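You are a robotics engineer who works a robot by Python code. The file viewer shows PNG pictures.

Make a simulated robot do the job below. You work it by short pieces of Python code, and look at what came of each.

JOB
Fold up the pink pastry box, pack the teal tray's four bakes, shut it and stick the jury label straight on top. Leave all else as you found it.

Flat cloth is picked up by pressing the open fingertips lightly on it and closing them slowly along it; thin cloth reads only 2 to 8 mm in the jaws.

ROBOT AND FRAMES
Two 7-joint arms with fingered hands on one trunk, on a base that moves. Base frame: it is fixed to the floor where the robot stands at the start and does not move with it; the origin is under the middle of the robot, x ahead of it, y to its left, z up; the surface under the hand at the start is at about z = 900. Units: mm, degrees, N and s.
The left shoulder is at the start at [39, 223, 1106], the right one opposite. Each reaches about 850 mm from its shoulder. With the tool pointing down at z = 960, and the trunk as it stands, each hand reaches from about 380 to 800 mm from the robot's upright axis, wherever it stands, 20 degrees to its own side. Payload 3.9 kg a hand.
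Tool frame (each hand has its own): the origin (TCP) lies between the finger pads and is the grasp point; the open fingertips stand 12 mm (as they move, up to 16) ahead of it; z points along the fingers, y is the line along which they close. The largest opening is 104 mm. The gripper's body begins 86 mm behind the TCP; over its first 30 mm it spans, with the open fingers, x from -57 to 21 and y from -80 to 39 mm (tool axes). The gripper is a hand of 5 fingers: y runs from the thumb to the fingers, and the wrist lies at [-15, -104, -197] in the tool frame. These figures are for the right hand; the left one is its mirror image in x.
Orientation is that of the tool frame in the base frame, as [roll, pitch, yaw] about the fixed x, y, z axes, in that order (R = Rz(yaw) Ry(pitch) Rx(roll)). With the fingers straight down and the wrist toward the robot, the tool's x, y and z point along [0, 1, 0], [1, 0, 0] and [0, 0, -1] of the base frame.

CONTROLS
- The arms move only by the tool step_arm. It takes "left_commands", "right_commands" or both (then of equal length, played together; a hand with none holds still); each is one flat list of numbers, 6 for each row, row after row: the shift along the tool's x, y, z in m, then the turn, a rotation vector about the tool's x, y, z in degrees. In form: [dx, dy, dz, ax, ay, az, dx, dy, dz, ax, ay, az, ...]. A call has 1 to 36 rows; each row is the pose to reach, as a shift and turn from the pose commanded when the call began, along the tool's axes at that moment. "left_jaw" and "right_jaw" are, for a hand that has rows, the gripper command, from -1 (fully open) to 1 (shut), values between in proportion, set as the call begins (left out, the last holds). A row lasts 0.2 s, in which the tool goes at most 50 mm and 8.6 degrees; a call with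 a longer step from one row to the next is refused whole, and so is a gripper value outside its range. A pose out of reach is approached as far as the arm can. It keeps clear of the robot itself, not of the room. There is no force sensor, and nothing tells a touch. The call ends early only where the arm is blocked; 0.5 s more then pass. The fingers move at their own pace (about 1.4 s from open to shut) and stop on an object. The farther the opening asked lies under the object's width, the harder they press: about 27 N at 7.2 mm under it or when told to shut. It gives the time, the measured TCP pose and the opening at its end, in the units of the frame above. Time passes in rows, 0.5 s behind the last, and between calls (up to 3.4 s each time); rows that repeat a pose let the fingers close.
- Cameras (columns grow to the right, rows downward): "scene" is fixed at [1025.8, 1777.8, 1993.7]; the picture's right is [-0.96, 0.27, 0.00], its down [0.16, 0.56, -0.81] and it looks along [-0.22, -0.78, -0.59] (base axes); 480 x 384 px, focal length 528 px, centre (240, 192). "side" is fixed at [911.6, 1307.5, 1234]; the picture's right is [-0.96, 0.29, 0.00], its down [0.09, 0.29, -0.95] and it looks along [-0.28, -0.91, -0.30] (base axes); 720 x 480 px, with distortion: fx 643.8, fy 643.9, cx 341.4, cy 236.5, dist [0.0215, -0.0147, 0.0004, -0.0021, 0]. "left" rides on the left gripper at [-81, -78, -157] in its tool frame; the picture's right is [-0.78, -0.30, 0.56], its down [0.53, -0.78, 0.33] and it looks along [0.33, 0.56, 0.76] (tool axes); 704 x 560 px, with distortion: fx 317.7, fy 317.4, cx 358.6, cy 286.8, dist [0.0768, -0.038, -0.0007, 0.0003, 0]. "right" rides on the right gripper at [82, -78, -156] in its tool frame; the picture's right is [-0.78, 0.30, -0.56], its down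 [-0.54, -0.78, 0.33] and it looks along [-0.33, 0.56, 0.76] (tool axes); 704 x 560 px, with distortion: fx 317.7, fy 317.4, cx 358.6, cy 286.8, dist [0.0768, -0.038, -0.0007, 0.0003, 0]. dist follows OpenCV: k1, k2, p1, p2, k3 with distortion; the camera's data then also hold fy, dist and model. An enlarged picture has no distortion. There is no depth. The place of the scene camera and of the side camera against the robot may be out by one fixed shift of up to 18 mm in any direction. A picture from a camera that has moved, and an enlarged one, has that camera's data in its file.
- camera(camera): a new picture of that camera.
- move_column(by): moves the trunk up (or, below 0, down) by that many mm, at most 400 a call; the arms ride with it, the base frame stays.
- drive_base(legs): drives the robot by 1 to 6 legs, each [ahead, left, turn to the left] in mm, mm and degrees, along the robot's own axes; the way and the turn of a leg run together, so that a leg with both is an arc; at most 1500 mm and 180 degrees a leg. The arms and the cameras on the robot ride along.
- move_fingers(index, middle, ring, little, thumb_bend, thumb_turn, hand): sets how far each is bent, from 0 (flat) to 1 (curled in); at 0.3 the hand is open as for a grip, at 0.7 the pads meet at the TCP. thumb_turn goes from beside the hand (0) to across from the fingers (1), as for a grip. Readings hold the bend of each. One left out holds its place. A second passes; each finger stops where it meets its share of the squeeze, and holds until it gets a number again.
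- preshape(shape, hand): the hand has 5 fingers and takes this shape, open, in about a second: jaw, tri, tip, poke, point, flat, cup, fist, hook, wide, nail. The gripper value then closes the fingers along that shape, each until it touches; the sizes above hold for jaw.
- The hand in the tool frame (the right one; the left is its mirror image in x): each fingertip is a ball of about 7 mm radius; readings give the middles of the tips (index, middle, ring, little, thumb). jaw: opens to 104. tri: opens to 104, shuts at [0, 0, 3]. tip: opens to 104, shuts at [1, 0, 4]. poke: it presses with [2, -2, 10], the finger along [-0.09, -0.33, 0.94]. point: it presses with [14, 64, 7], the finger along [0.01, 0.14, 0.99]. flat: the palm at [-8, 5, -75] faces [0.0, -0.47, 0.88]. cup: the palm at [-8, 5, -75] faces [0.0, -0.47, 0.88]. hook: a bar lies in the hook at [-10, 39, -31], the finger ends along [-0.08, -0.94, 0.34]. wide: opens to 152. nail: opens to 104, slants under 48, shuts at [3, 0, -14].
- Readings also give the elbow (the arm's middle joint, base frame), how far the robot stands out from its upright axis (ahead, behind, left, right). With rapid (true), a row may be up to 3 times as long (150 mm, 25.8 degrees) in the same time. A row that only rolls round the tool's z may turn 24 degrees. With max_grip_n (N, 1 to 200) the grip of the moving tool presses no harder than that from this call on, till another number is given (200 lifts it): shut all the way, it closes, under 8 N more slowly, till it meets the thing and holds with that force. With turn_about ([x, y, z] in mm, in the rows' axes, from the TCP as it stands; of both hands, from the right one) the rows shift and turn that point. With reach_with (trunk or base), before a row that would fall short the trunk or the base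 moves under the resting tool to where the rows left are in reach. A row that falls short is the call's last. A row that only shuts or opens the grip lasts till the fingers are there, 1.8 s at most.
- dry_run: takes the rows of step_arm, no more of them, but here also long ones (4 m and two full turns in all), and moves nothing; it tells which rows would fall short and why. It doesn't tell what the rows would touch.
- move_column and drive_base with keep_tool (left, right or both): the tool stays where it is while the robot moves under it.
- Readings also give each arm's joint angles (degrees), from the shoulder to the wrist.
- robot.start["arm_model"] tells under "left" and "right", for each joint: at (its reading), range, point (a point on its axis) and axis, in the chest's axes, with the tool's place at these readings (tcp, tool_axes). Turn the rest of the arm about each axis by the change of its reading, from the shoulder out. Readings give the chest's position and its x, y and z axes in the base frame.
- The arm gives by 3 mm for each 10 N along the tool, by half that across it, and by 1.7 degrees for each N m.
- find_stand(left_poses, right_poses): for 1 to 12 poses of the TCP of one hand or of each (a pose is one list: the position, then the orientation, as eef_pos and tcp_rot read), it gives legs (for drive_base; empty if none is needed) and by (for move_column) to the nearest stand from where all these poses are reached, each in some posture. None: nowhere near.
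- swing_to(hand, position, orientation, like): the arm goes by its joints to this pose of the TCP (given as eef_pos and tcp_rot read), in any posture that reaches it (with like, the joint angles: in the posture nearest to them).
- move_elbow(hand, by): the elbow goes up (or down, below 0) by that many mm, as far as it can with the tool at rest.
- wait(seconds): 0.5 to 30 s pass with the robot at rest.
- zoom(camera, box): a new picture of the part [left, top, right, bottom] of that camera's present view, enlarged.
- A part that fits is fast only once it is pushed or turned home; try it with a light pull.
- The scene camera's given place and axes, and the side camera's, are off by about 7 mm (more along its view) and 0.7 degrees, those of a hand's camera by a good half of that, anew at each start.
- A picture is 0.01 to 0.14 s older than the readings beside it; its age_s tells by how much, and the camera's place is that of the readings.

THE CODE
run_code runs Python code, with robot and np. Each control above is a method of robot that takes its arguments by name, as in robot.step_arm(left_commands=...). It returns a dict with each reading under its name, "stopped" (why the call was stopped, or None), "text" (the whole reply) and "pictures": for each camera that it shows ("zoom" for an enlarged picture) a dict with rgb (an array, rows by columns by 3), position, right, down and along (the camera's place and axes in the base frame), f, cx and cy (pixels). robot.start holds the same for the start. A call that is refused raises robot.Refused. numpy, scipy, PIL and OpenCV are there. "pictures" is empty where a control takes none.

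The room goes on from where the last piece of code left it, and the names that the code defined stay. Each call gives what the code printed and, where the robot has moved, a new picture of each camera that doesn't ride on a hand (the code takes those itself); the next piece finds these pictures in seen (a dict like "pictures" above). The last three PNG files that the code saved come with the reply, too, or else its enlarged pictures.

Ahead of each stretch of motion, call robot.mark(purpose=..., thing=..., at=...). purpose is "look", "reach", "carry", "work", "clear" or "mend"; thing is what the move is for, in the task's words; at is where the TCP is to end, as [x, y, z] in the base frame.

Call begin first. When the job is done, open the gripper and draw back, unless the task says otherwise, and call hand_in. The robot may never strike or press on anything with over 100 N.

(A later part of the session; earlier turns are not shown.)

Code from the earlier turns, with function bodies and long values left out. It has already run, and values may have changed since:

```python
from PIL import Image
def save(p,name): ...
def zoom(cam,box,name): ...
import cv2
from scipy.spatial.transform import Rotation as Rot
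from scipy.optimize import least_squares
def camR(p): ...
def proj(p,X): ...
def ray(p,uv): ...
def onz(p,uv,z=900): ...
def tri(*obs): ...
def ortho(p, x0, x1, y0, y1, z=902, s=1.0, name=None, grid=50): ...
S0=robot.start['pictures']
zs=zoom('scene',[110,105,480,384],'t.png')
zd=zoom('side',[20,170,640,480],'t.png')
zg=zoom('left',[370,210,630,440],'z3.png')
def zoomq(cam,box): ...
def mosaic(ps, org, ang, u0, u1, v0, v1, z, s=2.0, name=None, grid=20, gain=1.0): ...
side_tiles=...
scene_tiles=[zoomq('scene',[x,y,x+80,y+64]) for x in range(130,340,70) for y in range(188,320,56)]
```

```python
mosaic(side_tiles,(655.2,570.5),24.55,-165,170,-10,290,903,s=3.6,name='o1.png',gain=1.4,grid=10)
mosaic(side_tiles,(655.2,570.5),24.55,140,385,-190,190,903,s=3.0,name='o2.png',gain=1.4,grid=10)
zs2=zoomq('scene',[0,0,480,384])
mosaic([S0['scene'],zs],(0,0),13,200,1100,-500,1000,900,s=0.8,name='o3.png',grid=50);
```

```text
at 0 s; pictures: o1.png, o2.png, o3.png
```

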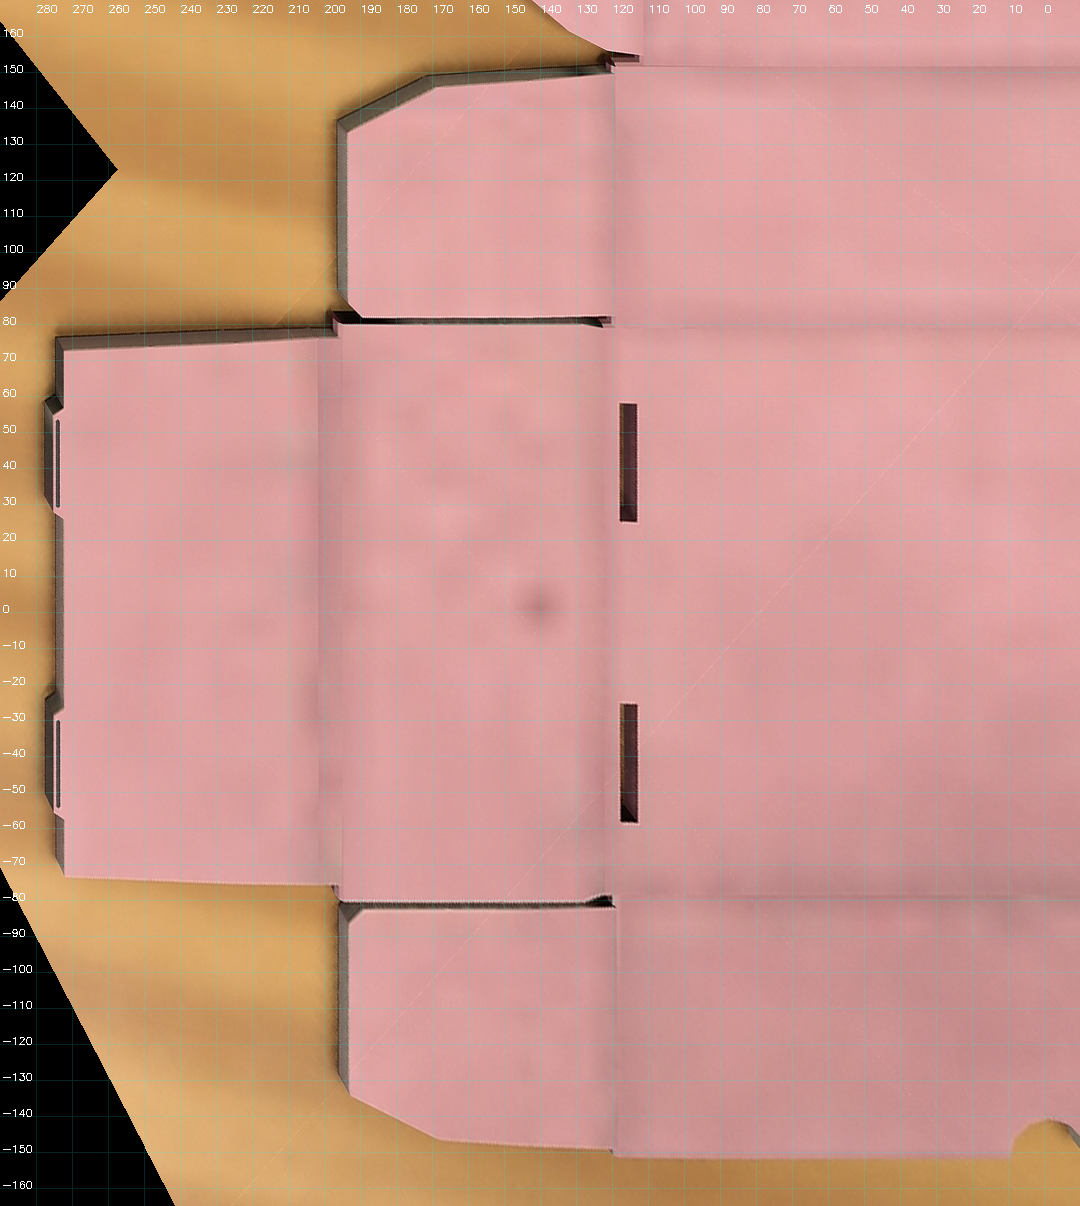

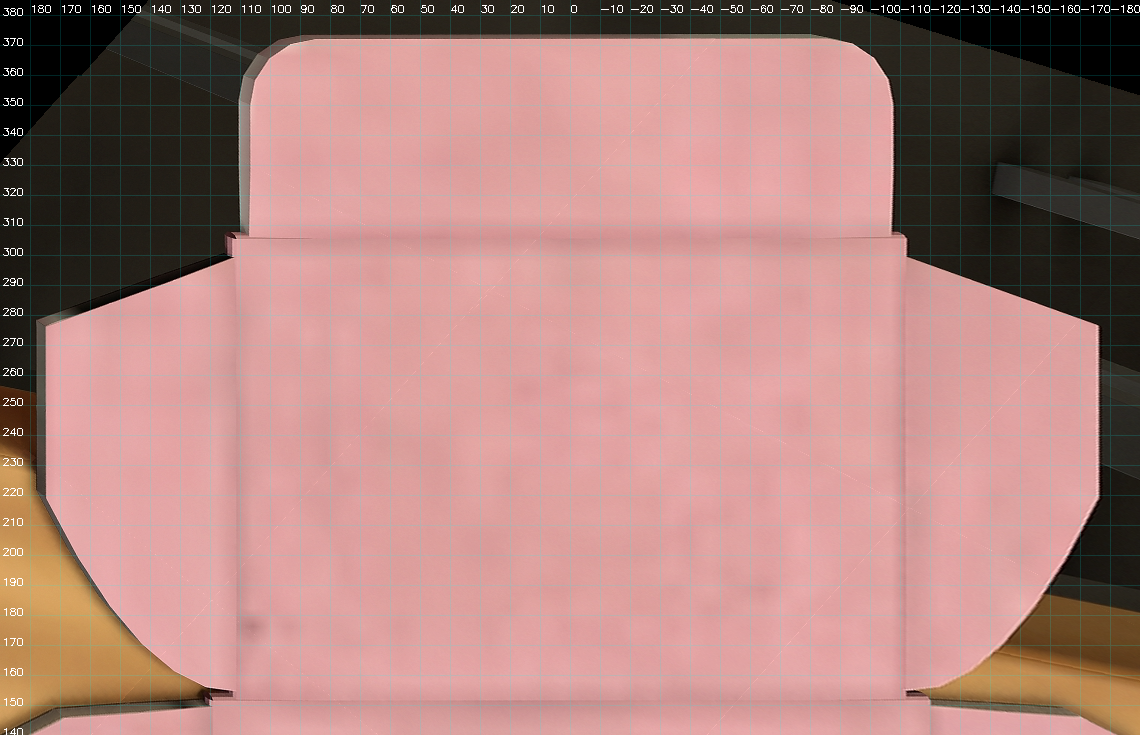

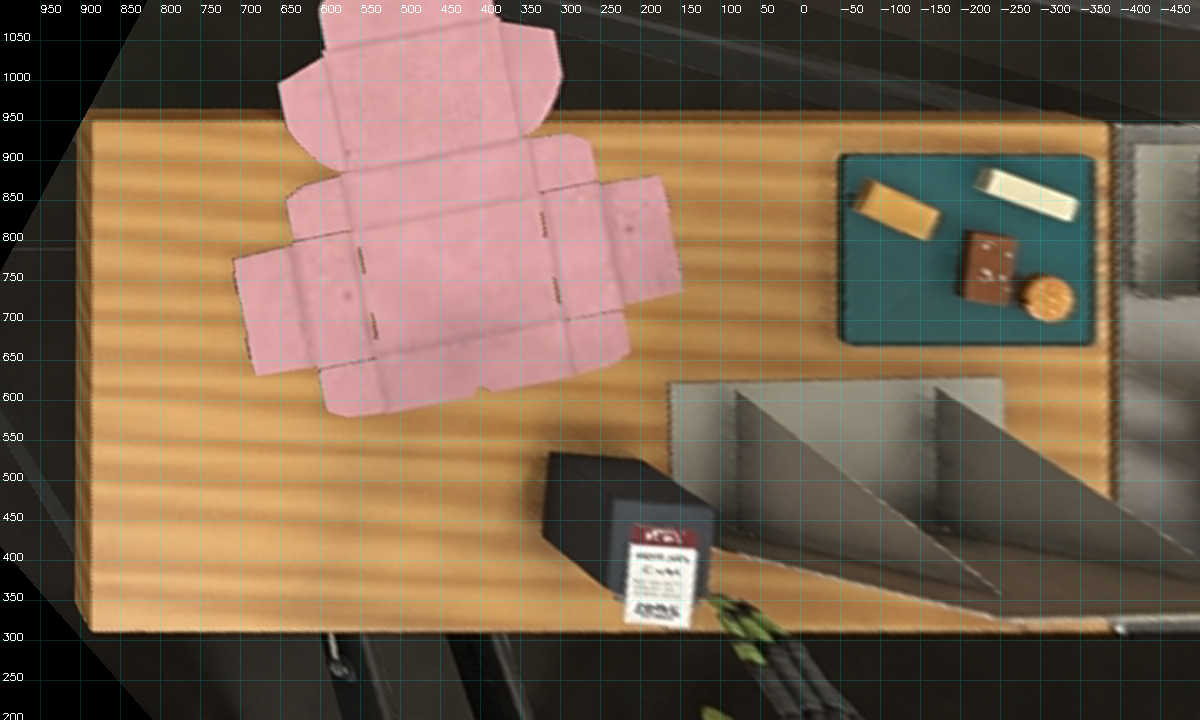

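```python
z_st_side=zoom('side',[230,50,530,250],'z1.png')
z_st_scene=zoom('scene',[190,70,360,206],'z2.png')
z_rb=zoom('scene',[300,20,480,260],'z3.png')
```

```text
at 0 s; pictures: z1.png, z2.png, z3.png
```

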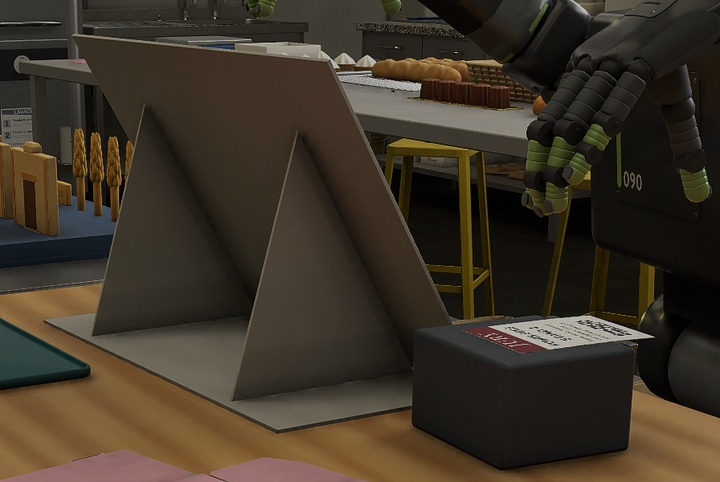

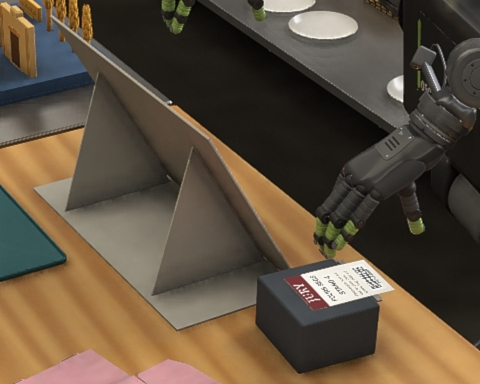

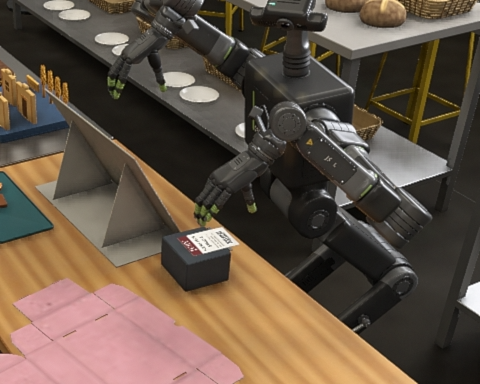

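```python
TA=np.radians(13); tu=np.array([np.cos(TA),np.sin(TA),0]); tv=np.array([-np.sin(TA),np.cos(TA),0]); ez=np.array([0,0,1.])
def toT(P): P=np.asarray(P,float); return np.stack([P@tu,P@tv,P[...,2]],-1)
def fromT(a,b,z): return a*tu+b*tv+z*ez
for n,a,b in [('top far',(73,35),(52,18)),('top near',(330,60),(207,139)),('foot near',(278,431),(178,330)),('foot far',(44,321),(34,189)),('lab c1',(655,336),(396,291)),('lab c2',(521,353),(310,309)),('lab c3',(462,330),(285,279)),('lab c4',(592,316),(362,260)),('disp bottom',(502,468),(300,372)),('thumb',(697,187),(417,227))]:
    X,e=tri((z_st_side,a),(z_st_scene,b)); print(n,X,toT(X),np.array(e))
AM=robot.start['arm_model']
def Rrpy(r): return Rot.from_euler('xyz',r,degrees=True).as_matrix()
def rpy(R): return Rot.from_matrix(R).as_euler('xyz',degrees=True)
def rv(ax,deg): return Rot.from_rotvec(np.asarray(ax,float)/np.linalg.norm(ax)*np.radians(deg)).as_matrix()
def _rod(a,t):
    K=np.array([[0,-a[2],a[1]],[a[2],0,-a[0]],[-a[1],a[0],0]]); return np.eye(3)+np.sin(t)*K+(1-np.cos(t))*K@K
ARM={}
for h in ('left','right'):
    m=AM[h]; ax=np.array(m['axis']); ax/=np.linalg.norm(ax,axis=1)[:,None]
    U,S_,Vt=np.linalg.svd(np.array(m['tool_axes']).T)
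    ARM[h]=dict(at=np.array(m['at']),ax=ax,pt=np.array(m['point']),tcp=np.array(m['tcp']),R=U@Vt,rng=np.array(m['range']))
def fk(h,q,chest=None):
    m=ARM[h]; R=np.eye(3); t=np.zeros(3); pts=[]; axs=[]
    if chest is not None: t=np.array(chest[0],float); R=np.array(chest[1],float)
    for i in range(7):
        pts.append(R@m['pt'][i]+t); axs.append(R@m['ax'][i])
        Ri=_rod(m['ax'][i],np.radians(q[i]-m['at'][i]))
        t=t+R@(m['pt'][i]-Ri@m['pt'][i]); R=R@Ri
    return R@m['tcp']+t, R@m['R'], np.array(pts), np.array(axs)
def chest_of(r): return (np.array(r['chest position']),np.array(r['chest axes']).T)
st=robot.start
for h in ('left','right'):
    p,R,pts,axs=fk(h,st[h+'_joint angles'],chest_of(st)); print(h,p,rpy(R)); print(pts)
    print(np.linalg.norm(pts[3]-pts[1]),np.linalg.norm(pts[5]-pts[3]), R.T@(pts[5]-p), R.T@axs[6]*100)
```

```text
top far [ 646.7  -92.7 1166.7] [ 609.3 -235.8 1166.7] [12.1 12.1]
top near [ 543.2  289.7 1165.1] [ 594.4  160.1 1165.1] [9.2 9.2]
foot near [583.5 309.9 911. ] [638.3 170.7 911. ] [11.6 11.6]
foot far [686.5 -74.9 914.9] [ 652.  -227.4  914.9] [12.3 12.3]
lab c1 [326.7 381.8 975.4] [404.2 298.5 975.4] [13.6 13.6]
lab c2 [441.8 396.7 976.9] [519.7 287.2 976.9] [9.8 9.8]
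lab c3 [451.3 327.2 977.8] [513.4 217.3 977.8] [12.2 12.2]
lab c4 [338.6 307.4 975.4] [399.1 223.3 975.4] [11. 11.]
disp bottom [461.8 422.5 905.1] [545.  307.8 905.1] [12.1 12.1]
thumb [ 323.5  411.7 1084.1] [ 407.8  328.4 1084.1] [12.4 12.4]
left [ 372.9  414.5 1086.9] [-179.9   -0.1   90. ]
[[  39.6  154.2 1106.2]
 [  39.6  223.7 1106.2]
 [  40.8  321.9 1101.2]
 [  59.2  551.3 1102.4]
 [ 131.5  524.4 1164.2]
 [ 268.7  429.5 1284.4]
 [ 301.8  429.5 1240.4]]
328.1999786364224 303.02715928091914 [  15.1 -104.5 -197.3] [  0.  -60.2 -79.9]
right [ 436.    15.9 1195.5] [-180.    -0.1   90. ]
[[  39.5 -152.9 1106.3]
 [  39.6 -222.4 1106.2]
 [ 118.1 -246.5 1160.1]
 [ 302.9 -283.8 1292.2]
 [ 323.  -195.7 1332.1]
 [ 331.7    0.6 1392.7]
 [ 364.8    0.7 1348.8]]
328.13192302903366 303.0576650062376 [ -15.  -104.4 -197.2] [ 0.  60.2 79.9]
at 0 s; pictures: none, as the robot has not moved
```

```python
lib=r'''
import numpy as np, cv2
TH=3.0
def _mir(P): return [(u,-v) for u,v in P]
_ear=[(82,119.5),(82,190),(86,193.5),(133.7,193.5),(146.1,169),(149.4,119.5)]
_lf=[(154.5,111),(156,122),(161,132.5),(170,143),(183,154),(199,164.5),(218.5,174.3),(276.5,174.3),(299,111)]
_inn=[(-76.2,202),(-73,272),(-57.5,272),(-55.5,275),(-28,275),(-26,272),(26,272),(28,275),(55.5,275),(57.5,272),(73,272),(76.2,202)]
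_notch=[(-151.5+10.8*np.sin(a),11*np.cos(a)) for a in np.linspace(0,np.pi,7)]
PAN={ # name:(parent, hinge point(u,v), axis, polygon)
'base':(None,None,None,[(-79,-122.5),(-79,122.5),(79,122.5),(79,-122.5)]),
'F':('base',(-79,0),(0,1,0),[(-79,119.5),(-151.5,119.5)]+_notch+[(-151.5,-119.5),(-79,-119.5)]),
'B':('base',(79,0),(0,-1,0),[(79,119.5),(152.5,119.5),(152.5,-119.5),(79,-119.5)]),
'lid':('B',(152.5,0),(0,-1,0),[(152.5,111),(306,111),(306,-111),(152.5,-111)]),
'tuck':('lid',(306,0),(0,-1,0),[(306,107),(351,107),(359,105.4),(366,100.8),(370.4,94),(372,86),(372,-86),(370.4,-94),(366,-100.8),(359,-105.4),(351,-107),(306,-107)])}
for s,n in ((1,'L'),(-1,'R')):
    f=(lambda P:[(u,s*v) for u,v in P])
    PAN['Fe'+n]=('F',(0,s*119.5),(s,0,0),f([(-u,v) for u,v in _ear]))
    PAN['Be'+n]=('B',(0,s*119.5),(s,0,0),f(_ear))
    PAN['O'+n]=('base',(0,s*122.5),(s,0,0),f([(-80,122.5),(-80,195.5),(80,195.5),(80,122.5)]))
    PAN['T'+n]=('O'+n,(0,s*195.5),(s,0,0),f([(-76.4,195.5),(-76.2,202),(76.2,202),(76.4,195.5)]))
    PAN['I'+n]=('T'+n,(0,s*202),(s,0,0),f(_inn))
    PAN['lf'+n]=('lid',(0,s*111),(s,0,0),f(_lf))
SLOTS=[[(a*25.5,s*113.4),(a*58,s*113.4),(a*58,s*118.3),(a*25.5,s*118.3)] for a in (1,-1) for s in (1,-1)]
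def rod(a,t):
    K=np.array([[0,-a[2],a[1]],[a[2],0,-a[0]],[-a[1],a[0],0]],float); return np.eye(3)+np.sin(t)*K+(1-np.cos(t))*K@K
def boxT(B):
    # B: dict x,y,z(table),th + hinge angles ; returns name->(R,t) mapping flat (u,v,w) (w=0 mid plane) to world
    R0=rod((0,0,1),np.radians(B['th']))@rod((1,0,0),np.radians(B.get('rx',0)))@rod((0,1,0),np.radians(B.get('ry',0)))
    T={'base':(R0,np.array([B['x'],B['y'],B['z']+TH/2]))}
    def get(n):
        if n in T: return T[n]
        par,hp,ax,_=PAN[n]; Rp,tp=get(par); Ri=rod(ax,np.radians(B.get(n,0))); h=np.array([hp[0],hp[1],0.])
        T[n]=(Rp@Ri,tp+Rp@(h-Ri@h)); return T[n]
    for n in PAN: get(n)
    return T
def bpt(B,n,u,v,w=0):
    R,t=boxT(B)[n]; return R@np.array([u,v,w],float)+t
'''
open('boxlib.py','w').write(lib); exec(lib)
CAL={k:np.zeros(6) for k in ('side','scene','left','right')}
def fix(p,cam=None,c=None):
    cam=cam or p['cam']; c=CAL[cam] if c is None else c
    raw=p.get('raw',p)
    R=camR(raw); q=dict(raw); q['raw']=raw; q['cam']=cam
    q['position']=np.asarray(raw['position'],float)+R.T@c[3:]
    R2=Rot.from_rotvec(np.radians(c[:3])).as_matrix()@R
    q['right'],q['down'],q['along']=R2
    return q
def pinkness(p):
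    raw=p.get('raw',p)
    if 'pk' not in raw:
        a=np.asarray(raw['rgb']).astype(np.float32); s=a.sum(2)+30
        raw['pk']=((a[...,2]+a[...,0])/2-a[...,1])/s*3 - 0.6*np.maximum(0,(a[...,1]-a[...,2])/s*3)
    return raw['pk']
def drawbox(p,B,name=None,im=None,col=(0,255,0),w=1.5,only=None,sc=1):
    if im is None:
        im=np.ascontiguousarray(np.asarray(p['rgb']).astype(np.uint8)).copy()
        if sc!=1: im=cv2.resize(im,None,fx=sc,fy=sc,interpolation=cv2.INTER_CUBIC)
    T=boxT(B)
    polys=[(n,PAN[n][3]) for n in PAN if only is None or n in only]+[('base',s) for s in SLOTS]
    for n,poly in polys:
        R,t=T[n]; P=np.array([(u,v,w) for u,v in poly]); P=np.vstack([P,P[:1]])
        P=np.vstack([np.linspace(P[i],P[i+1],5) for i in range(len(P)-1)])
        uv=proj(p,P@R.T+t)
        if np.abs(uv).max()>9000: continue
        cv2.polylines(im,[np.round((uv*sc-0.5)*16).astype(np.int32)],False,col,1,cv2.LINE_AA,4)
    if name: Image.fromarray(im).save(name)
    return im
# outline samples of the flat blank (free edges only)
def flat_outline(step=8):
    out=[]; polys={n:np.array(PAN[n][3],np.float32) for n in PAN}
    for n,P in polys.items():
        for i in range(len(P)):
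            a,b=P[i],P[(i+1)%len(P)]; L=np.linalg.norm(b-a)
            if L<14: continue
            d=(b-a)/L; nrm=np.array([d[1],-d[0]])
            if cv2.pointPolygonTest(P,tuple(map(float,(a+b)/2+nrm*0.8)),False)>0: nrm=-nrm
            for s in np.arange(5,L-4,step):
                x=a+d*s
                if any(cv2.pointPolygonTest(Q,tuple(map(float,x+nrm*k)),False)>=0 for Q in polys.values() for k in (3,6,9)): continue
                out.append((n,x,d,nrm))
    return out
OUT=flat_outline(); print(len(OUT))
def find_edges(p,B,rng,items=None,thr=0.05):
    pk=pinkness(p); T=boxT(B); H,W=pk.shape; res=[]
    for it in (items or OUT):
        n,x,d,nr=it
        R,t=T[n]; f=lambda y:R@np.array([y[0],y[1],1.5])+t
        a,b,c=proj(p,np.array([f(x),f(x+d),f(x+nr)]))
        tg=(b-a)/np.linalg.norm(b-a); nn=np.array([tg[1],-tg[0]]); 
        if nn@(c-a)<0: nn=-nn
        r=max(rng*abs(nn@(c-a)),4)
        s=np.arange(-r,r+.01,0.5); pts=a+s[:,None]*nn-0.5
        if pts.min()<2 or pts[:,0].max()>W-3 or pts[:,1].max()>H-3: continue
        v=np.mean([cv2.remap(pk,(pts[:,0]+k*tg[0]).astype(np.float32)[None],(pts[:,1]+k*tg[1]).astype(np.float32)[None],cv2.INTER_LINEAR)[0] for k in (-1,0,1)],0)
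        vin=v[:3].mean()
        if vin<0.07 or v[-3:].mean()>vin-thr: continue
        # use colour mix along the profile
        rgb=np.asarray(p['rgb']); lo=max(v[-3:].mean(),0); lev=(vin+lo)/2
        i=np.argmax(v<lev)
        if i==0: continue
        ss=s[i-1]+0.5*(v[i-1]-lev)/(v[i-1]-v[i])
        res.append((n,x,a+ss*nn,nn))
    return res
Lp=robot.start['pictures']['left']
left_tiles=[zoomq('left',b) for b in ([290,110,440,230],[190,135,340,255],[260,260,400,370])]
Bs=dict(x=655.2,y=570.5,z=900,th=24.55)
im=drawbox(fix(zd,'side'),Bs,'o1.png',sc=1.5)
drawbox(fix(left_tiles[0],'left'),dict(x=637.5,y=591,z=900,th=24.8),'o2.png')
print(pinkness(left_tiles[0])[300,300],pinkness(left_tiles[0])[300,690],pinkness(zd)[200,300],pinkness(zd)[400,600])
```

```text
215
0.1548913 -0.3 0.15338345 -0.2547619
at 0 s; pictures: o1.png, o2.png
```

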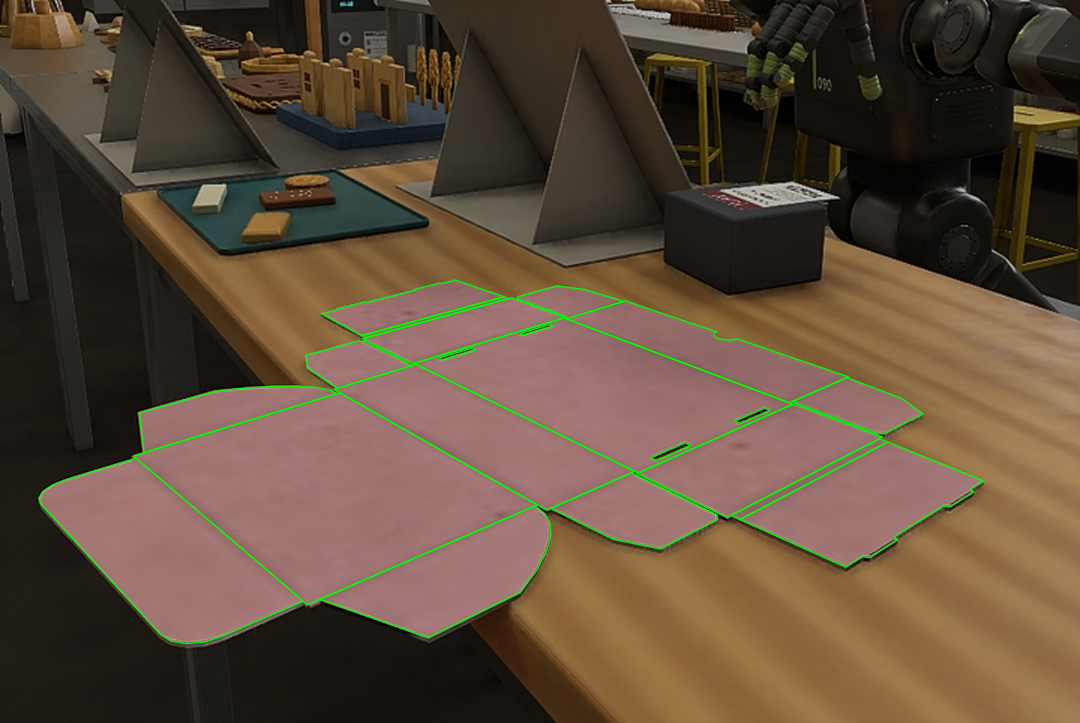

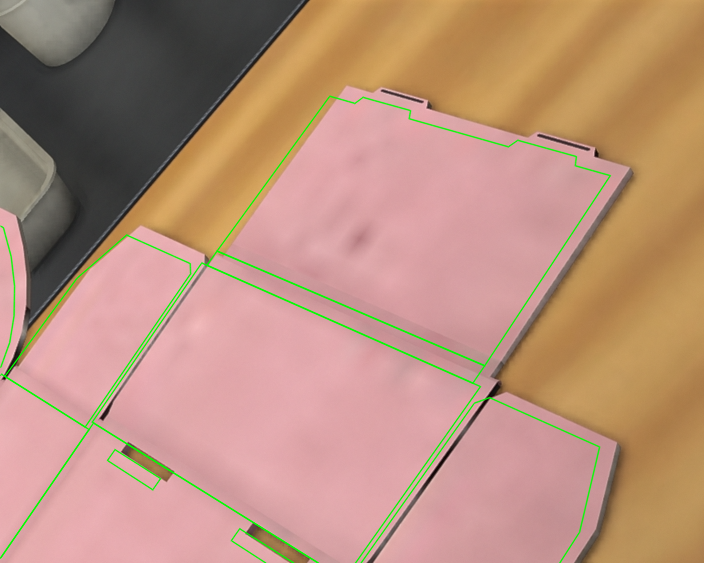

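```python
def pose(r,h): return np.array(r[h+'_eef_pos'],float),Rrpy(r[h+'_tcp_rot'])
def tips(r,h):
    p,R=pose(r,h); return np.array(r[h+'_fingertips'])@R.T+p
SZ={'side':(720,480),'scene':(480,384),'left':(704,560),'right':(704,560)}
def curpic(cam): return fix(robot.camera(camera=cam)['pictures'][cam],cam)
def zoomat(cam,X,mag=6,base=None):
    base=base or curpic(cam); W,H=SZ[cam]; u,v=proj(base,np.asarray(X,float)); w,h=W/mag,H/mag
    x0=int(np.clip(u-w/2,0,W-w)); y0=int(np.clip(v-h/2,0,H-h))
    return fix(zoomq(cam,[x0,y0,x0+w,y0+h]),cam)
def drawtips(p,r,hands=('left','right'),im=None,rad=7,sc=1):
    if im is None: im=np.ascontiguousarray(np.asarray(p['rgb']).astype(np.uint8)).copy()
    for h in hands:
        for X in tips(r,h):
            uv=proj(p,X)*sc; d=(X-p['position'])@p['along']
            if d>0 and np.abs(uv).max()<5000: cv2.circle(im,tuple(int(k) for k in np.round((uv-0.5)*16)),int(16*sc*rad*p['f']/d),(255,0,0),1,cv2.LINE_AA,4)
    return im
def ticks(im,step=50):
    im=im.copy(); ov=im.copy()
    for x in range(0,im.shape[1],step): cv2.line(ov,(x,0),(x,im.shape[0]),(0,255,255),1)
    for y in range(0,im.shape[0],step): cv2.line(ov,(0,y),(im.shape[1],y),(0,255,255),1)
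    return cv2.addWeighted(im,0.88,ov,0.12,0)
def sheet(ims,name,cols=2):
    h=max(i.shape[0] for i in ims); w=max(i.shape[1] for i in ims); rows=(len(ims)+cols-1)//cols
    o=np.zeros((rows*h,cols*w,3),np.uint8)
    for k,i in enumerate(ims): o[k//cols*h:k//cols*h+i.shape[0],k%cols*w:k%cols*w+i.shape[1]]=i
    Image.fromarray(o).save(name)
tp={}
for cam in ('side','scene'):
    for h in ('left','right'):
        tp[cam,h]=zoomat(cam,pose(st,h)[0])
        print(cam,h,proj(tp[cam,h],tips(st,h)).round().tolist())
sheet([drawtips(tp['side',h],st) for h in ('left','right')],'o1.png',1)
sheet([drawtips(tp['scene',h],st) for h in ('left','right')],'o2.png',1)
for h in ('left','right'):
    tp[h,'th']=zoomat(h,tips(st,h)[4],4); tp[h,'f']=zoomat(h,tips(st,h)[1],4)
    print(h,proj(tp[h,'th'],tips(st,h)[4]),proj(tp[h,'f'],tips(st,h)[:4]).round().tolist())
sheet([drawtips(tp[h,k],st) for h in ('left','right') for k in ('th','f')],'o3.png',2)
```

```text
side left [[150.0, 266.0], [178.0, 274.0], [210.0, 273.0], [253.0, 199.0], [561.0, 245.0]]
side right [[205.0, 257.0], [188.0, 254.0], [172.0, 246.0], [164.0, 184.0], [523.0, 246.0]]
scene left [[142.0, 209.0], [151.0, 225.0], [162.0, 238.0], [179.0, 219.0], [345.0, 184.0]]
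scene right [[156.0, 212.0], [147.0, 201.0], [139.0, 187.0], [135.0, 148.0], [332.0, 185.0]]
left [352.4 288.7] [[430.0, 234.0], [353.0, 282.0], [269.0, 325.0], [133.0, 344.0]]
right [354.3 290.3] [[281.0, 233.0], [355.0, 282.0], [432.0, 326.0], [573.0, 346.0]]
at 0 s; pictures: o1.png, o2.png, o3.png
```

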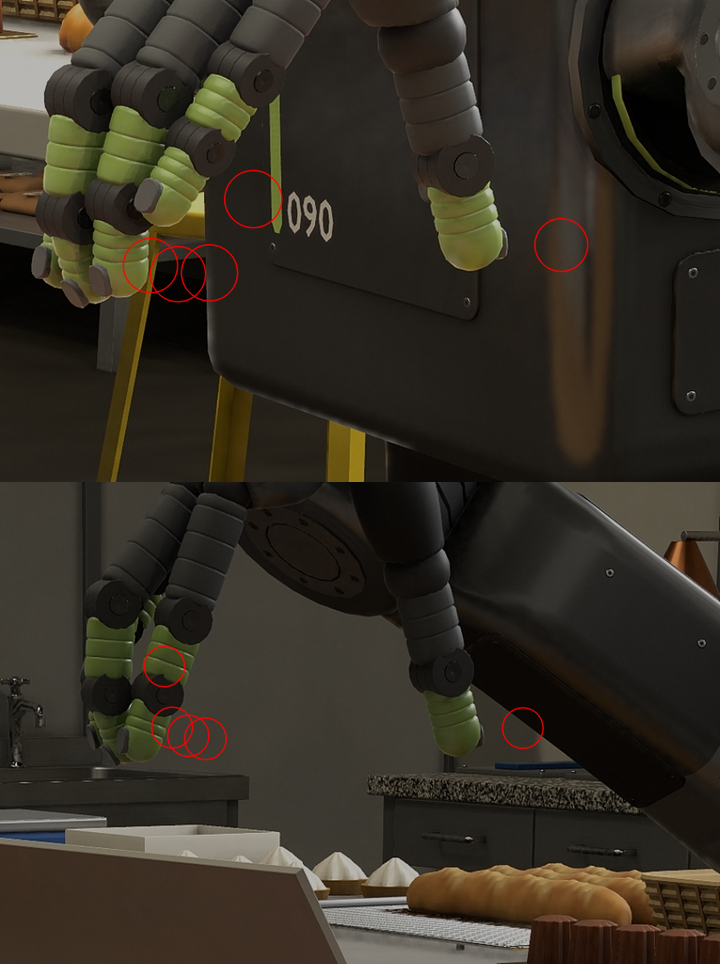

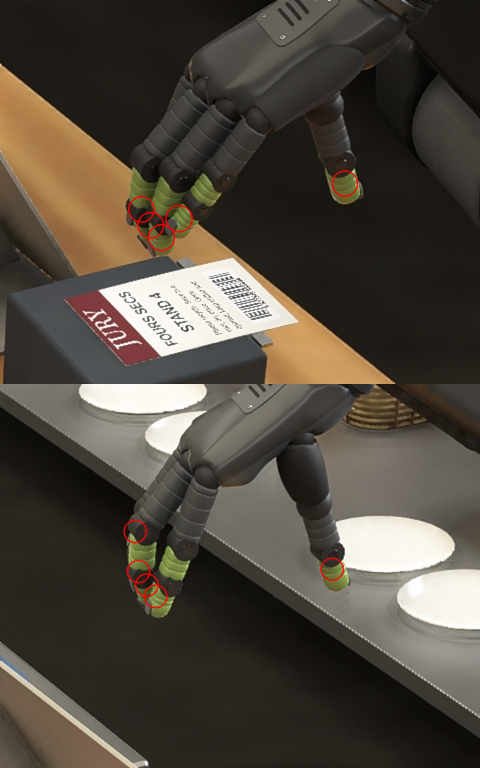

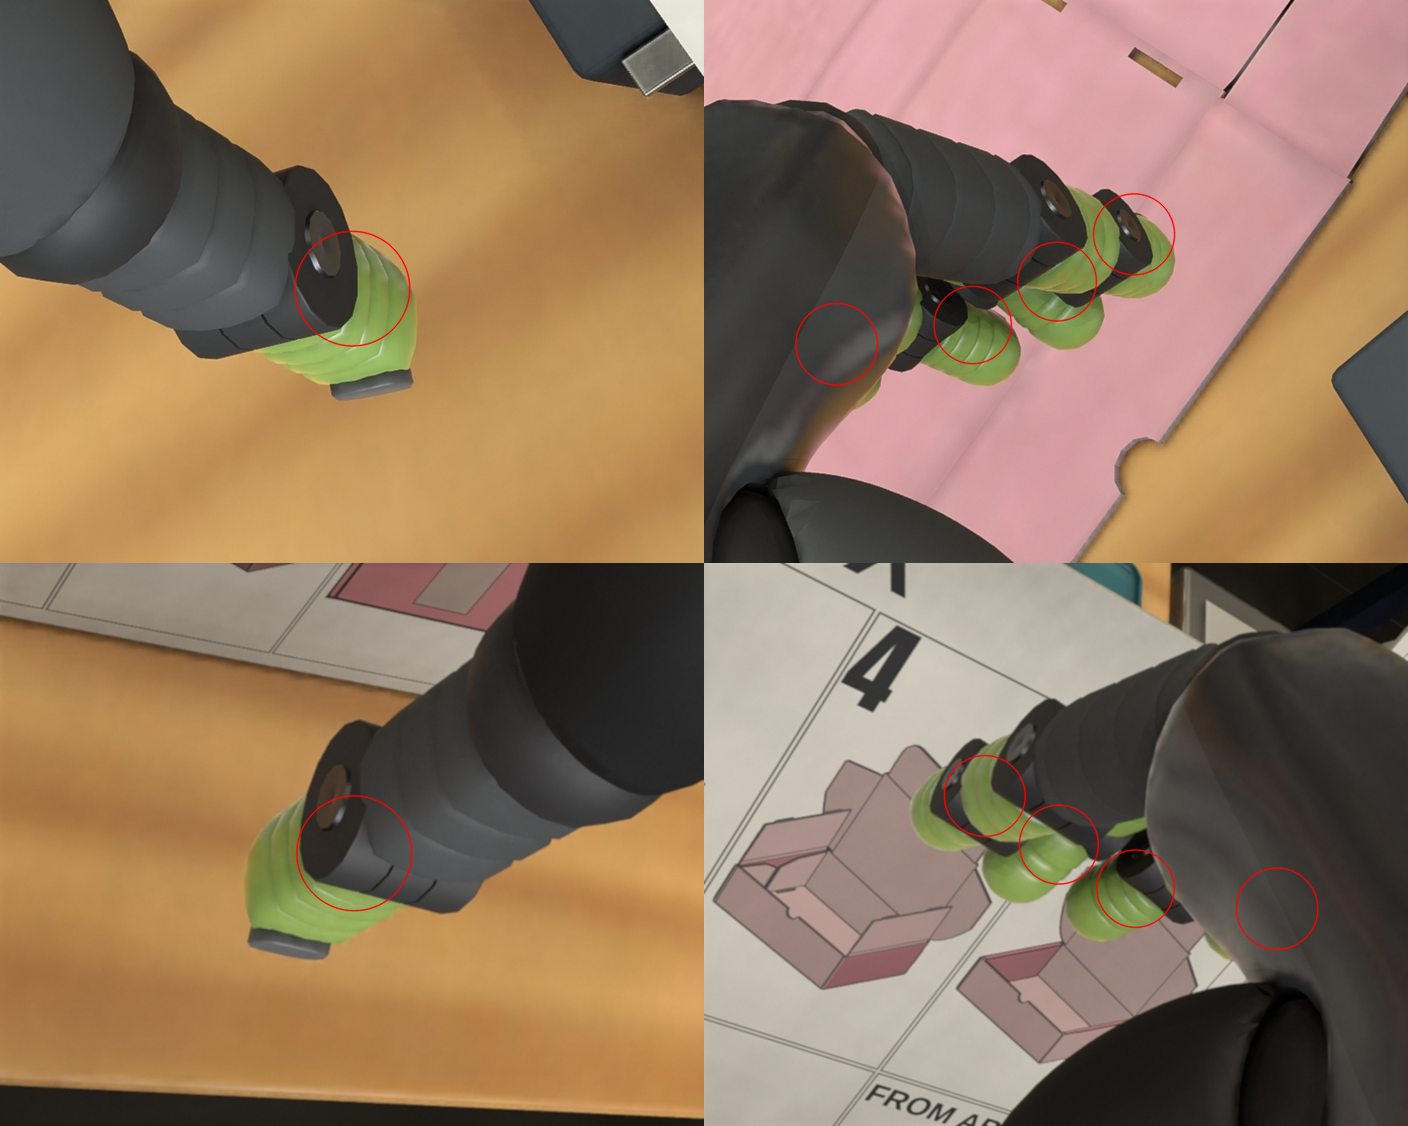

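```python
def ntips(r,h):
    T=np.array([[6,58.5,3.3],[-11,59,3.4],[-28,59.7,0.3],[-43,57.1,-19.4],[0,-59.5,1.9]]); 
    if h=='left': T=T*[-1,1,1]
    p,R=pose(r,h); return T@R.T+p
KOBS=[] # (pic,cam,uv,X,sigma_mm)
for key,cam,h,i,uv in [(('side','left'),'side','left',4,(470,241)),(('side','left'),'side','left',2,(120,270)),(('side','left'),'side','left',3,(165,200)),
  (('side','right'),'side','right',4,(457,250)),(('side','right'),'side','right',0,(142,260)),
  (('scene','left'),'scene','left',4,(345,190)),(('scene','left'),'scene','left',2,(162,242)),(('scene','right'),'scene','right',4,(336,193)),(('scene','right'),'scene','right',0,(158,220)),
  (('left','th'),'left','left',4,(356,322)),(('left','f'),'left','left',0,(432,258)),(('left','f'),'left','left',1,(358,308)),(('left','f'),'left','left',2,(276,345)),
  (('right','th'),'right','right',4,(308,317)),(('right','f'),'right','right',0,(248,247)),(('right','f'),'right','right',1,(319,299)),(('right','f'),'right','right',2,(403,339))]:
    KOBS.append((tp[key],cam,np.array(uv,float),ntips(st,h)[i],1.0 if cam in('side','scene') else 0.7))
zg=fix(zg,'left')
lab_side=zoomat('side',(380,355,976)); lab_scene=zoomat('scene',(385,355,976))
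sheet([ticks(np.asarray(lab_side['rgb'])),ticks(cv2.resize(np.asarray(lab_scene['rgb']),None,fx=2,fy=2,interpolation=cv2.INTER_CUBIC))],'o1.png',1)
EOBS=[] # (pic,cam,boxid,edges)
def fitflat(ps,B,keys=('x','y','th'),rngs=(12,5,2),items=None):
    B=dict(B)
    for rng in rngs:
        E=[(p,find_edges(p,B,rng,items)) for p in ps]
        def res(x):
            b=dict(B); b.update(zip(keys,x)); return np.concatenate([eres(p,e,b) for p,e in E if e])
        s=least_squares(res,[B.get(k,0) for k in keys],loss='soft_l1',f_scale=0.5); B.update(zip(keys,map(float,s.x)))
    return B,E,s.fun
def eres(p,e,B,T=None):
    T=T or boxT(B); sc=B.get('sc',1)
    X=np.array([T[n][0]@np.array([x[0]*sc,x[1]*sc,1.5])+T[n][1] for n,x,_,_ in e])
    uv=proj(p,X); d=(X-p['position'])@p['along']
    return np.einsum('ij,ij->i',uv-np.array([k[2] for k in e]),np.array([k[3] for k in e]))*d/p['f']
for cam,ps,B in (('side',side_tiles,Bs),('scene',scene_tiles,dict(x=641,y=588,z=900,th=24.2)),('left',left_tiles,dict(x=636,y=586,z=900,th=24.8))):
    ps=[fix(p,cam) for p in ps]
    B,E,f=fitflat(ps,B); print(cam,B,len(f),np.median(np.abs(f)))
    EOBS+=[(p,cam,0,e) for p,e in E if e]
```

```text
side {'x': 655.7404729335971, 'y': 570.0732448440342, 'z': 900, 'th': 24.620602162319276} 247 0.20301006535604849
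scene {'x': 642.5568573863031, 'y': 590.1757210544154, 'z': 900, 'th': 24.095994693358243} 247 0.5351306141114274
left {'x': 636.7447006529355, 'y': 585.5184952296776, 'z': 900, 'th': 24.284596470305466} 144 0.15647356110018626
at 0 s; pictures: o1.png
```

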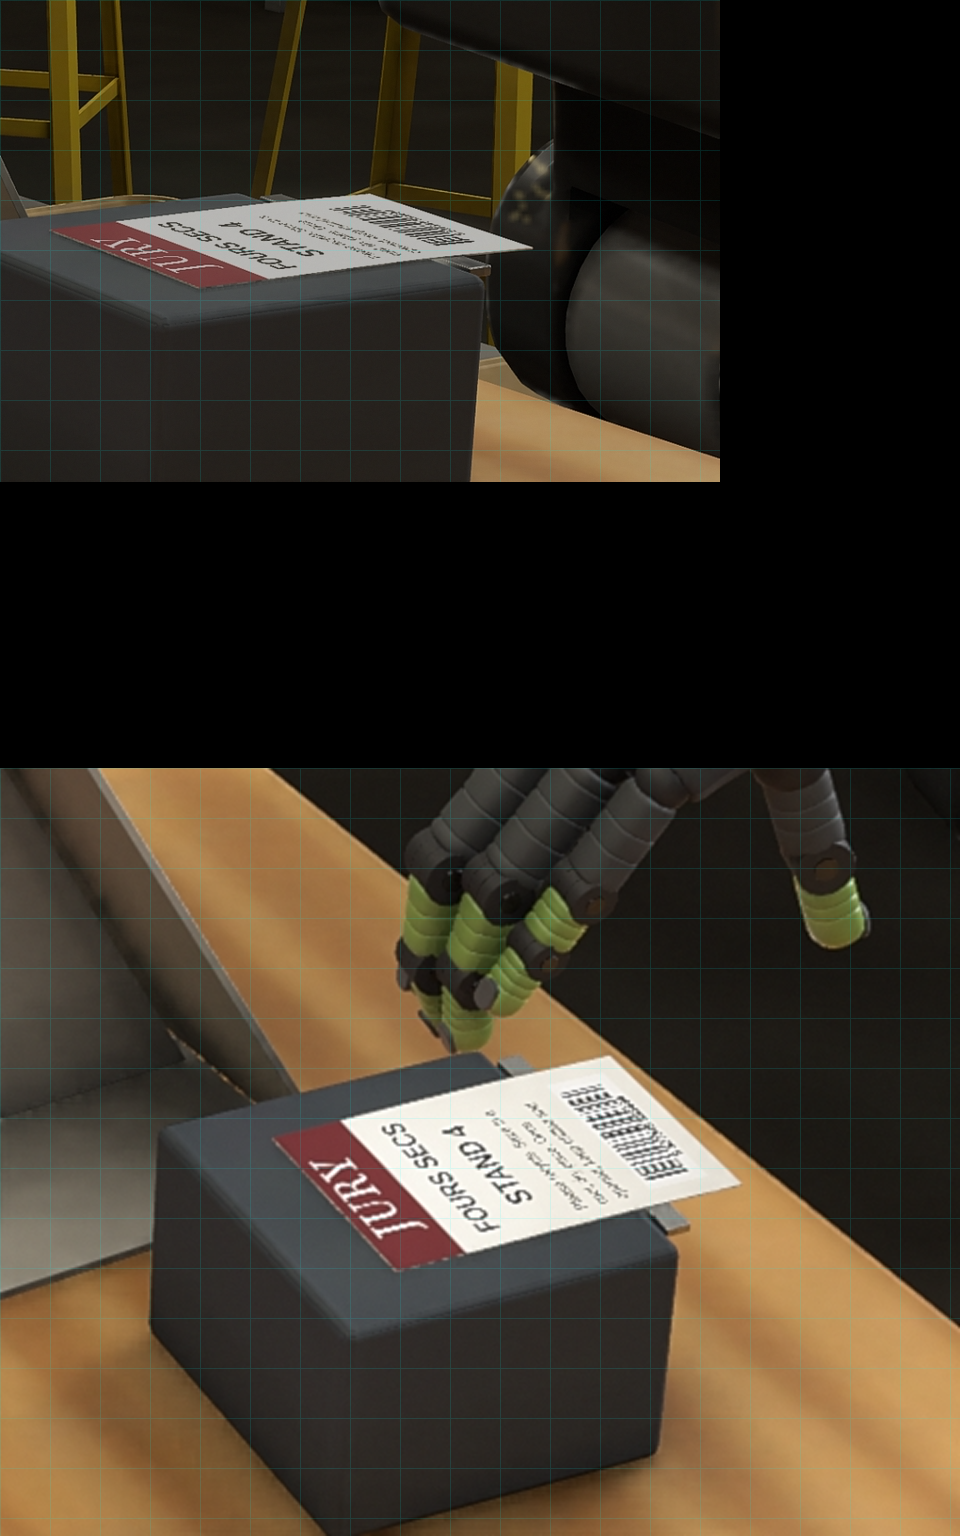

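```python
POBS=[] # (pic,cam,uv,pointname)
for n,a,b,c in [('c1',(533,248),(370.5,207.5),(370,535)),('c2',(201,288),(199.5,251.5),(168,248)),('c3',(50,231),(136,186),(334,118)),('c4',(372,193),(305,144),(606,387))]:
    POBS+=[(lab_side,'side',np.array(a,float),n),(lab_scene,'scene',np.array(b,float),n),(zg,'left',np.array(c,float),n)]
for n,a,b in [('sf',(73,35),(52,18)),('fn',(278,431),(178,330)),('ff',(44,321),(34,189))]:
    POBS+=[(z_st_side,'side',np.array(a,float),n),(z_st_scene,'scene',np.array(b,float),n)]
BOXP={0:dict(x=640,y=586,z=900,th=24.3)}
GL=dict(z=900.,sc=1.)
def bundle(verbose=True):
    cams=['side','scene','left','right']; pn=sorted({o[3] for o in POBS}); bn=sorted(BOXP)
    P0=[tri(*[(fix(o[0],o[1]),o[2]) for o in POBS if o[3]==n])[0] for n in pn]
    x0=np.concatenate([np.concatenate([CAL[c] for c in cams]),[GL['z'],GL['sc']]]+[[BOXP[b][k] for k in ('x','y','th')] for b in bn]+P0)
    def unpack(x):
        C={c:x[6*i:6*i+6] for i,c in enumerate(cams)}; z,sc=x[24:26]
        BB={b:dict(BOXP[b],x=x[26+3*i],y=x[27+3*i],th=x[28+3*i],z=z,sc=sc) for i,b in enumerate(bn)}
        o=26+3*len(bn); return C,z,sc,BB,{n:x[o+3*i:o+3*i+3] for i,n in enumerate(pn)}
    def res(x,parts=False):
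        C,z,sc,BB,PP=unpack(x); r=[]; TT={b:boxT(BB[b]) for b in BB}
        for c in cams:
            r.append(C[c][:3]/(0.6 if c in('side','scene') else 0.4)); r.append(C[c][3:]/(14 if c in('side','scene') else 4))
        r.append([(z-900)/3,(sc-1)/0.02])
        r1=[];r2=[];r3=[]
        for p,c,uv,X,s in KOBS:
            q=fix(p,c,C[c]); r1.append((proj(q,X)-uv)*((X-q['position'])@q['along'])/q['f']/s)
        for p,c,uv,n in POBS:
            q=fix(p,c,C[c]); X=PP[n]; r2.append((proj(q,X)-uv)*((X-q['position'])@q['along'])/q['f']/(0.5 if n[0]=='c' else 1.5))
        for p,c,b,e in EOBS: r3.append(eres(fix(p,c,C[c]),e,BB[b],TT[b])/1.0)
        if parts: return r1,r2,r3
        return np.concatenate(r+r1+r2+r3)
    s=least_squares(res,x0,loss='soft_l1',f_scale=1.0,x_scale='jac')
    C,z,sc,BB,PP=unpack(s.x); CAL.update({c:C[c].copy() for c in cams}); GL.update(z=z,sc=sc); BOXP.update(BB)
    sd=np.sqrt(np.diag(np.linalg.pinv(s.jac.T@s.jac)))
    if verbose:
        for c in cams: print(c,np.round(CAL[c],2).tolist())
        print('z',z,'+-',sd[24],'sc',sc,'+-',sd[25],'xy sd',sd[26:28]); print({b:{k:round(float(v),2) for k,v in BB[b].items()} for b in BB})
        r1,r2,r3=res(s.x,True); print(np.array(r1).T); print(np.array(r2).T); print(np.median(np.abs(np.concatenate(r3))))
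    return PP
PP=bundle()
for n in PP: print(n,PP[n],toT(PP[n]))
```

```text
side [-0.02, -0.41, -0.04, 12.31, 3.1, -11.28]
scene [-0.26, 0.28, 0.03, 8.01, 4.26, 1.98]
left [0.08, 0.03, -0.08, -0.81, -4.21, 0.23]
right [-0.1, -0.1, 0.03, 5.1, -2.52, -0.81]
z 900.3217992964969 +- 0.7403984804248024 sc 1.003126136448914 +- 0.0025479308077160684 xy sd [1.  0.8]
{0: {'x': 641.07, 'y': 585.46, 'z': 900.32, 'th': 24.24, 'sc': 1.0}}
[[ 0.4  0.4 -0.1 -0.  -0.9  1.1  0.6  0.3  0.2  0.2 -0.2  0.   0.1  0.1 -0.2  0.4 -0.2]
 [ 0.1 -0.1 -0.3  0.3 -0.4 -0.1  0.9  0.3  0.1 -0.4 -1.  -0.8  0.4  0.1 -0.1 -0.3  0.2]]
[[-0.5  0.3  0.1 -0.1 -0.7  0.1  0.   0.4 -0.1 -0.8  0.2 -0.   0.4 -0.4  0.3 -0.3  0.6 -0.6]
 [-0.6  0.7  0.1 -0.4  0.1  0.9  0.3 -0.  -0.5 -0.1  0.1  0.5 -0.   0.   0.  -0.  -0.1  0.1]]
0.17062322762897264
c1 [317.2 383.9 976.2] [395.4 302.7 976.2]
c2 [429.2 400.  976.6] [508.2 293.2 976.6]
c3 [440.1 325.2 976. ] [501.9 217.9 976. ]
c4 [327.6 309.5 976.5] [388.9 227.8 976.5]
ff [ 671.7 -106.3  903.7] [ 630.5 -254.7  903.7]
fn [568.9 295.  902.9] [620.7 159.4 902.9]
sf [ 633.9 -108.9 1165.2] [ 593.2 -248.7 1165.2]
at 0 s; pictures: none, as the robot has not moved
```

```python
pl=curpic('left'); pr=curpic('right'); psn=curpic('scene'); psd=curpic('side')
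a=mosaic([pl],(0,0),13,-1200,3000,-1800,2600,0,s=0.16,grid=200,gain=1.8)
b=mosaic([pr],(0,0),13,-1200,3000,-1800,2600,0,s=0.16,grid=200,gain=1.8)
c=mosaic([psn],(0,0),13,-1200,3000,-1800,2600,0,s=0.16,grid=200,gain=1.8)
d=mosaic([psn,pr],(0,0),13,-1200,3000,-1800,2600,900,s=0.16,grid=200,gain=1.2)
sheet([a,b,c,d],'o1.png',2)
zl=zoom('left',[60,0,440,300],'z1.png'); zr=zoom('right',[170,0,570,300],'z2.png')
```

```text
at 0 s; pictures: o1.png, z1.png, z2.png
```

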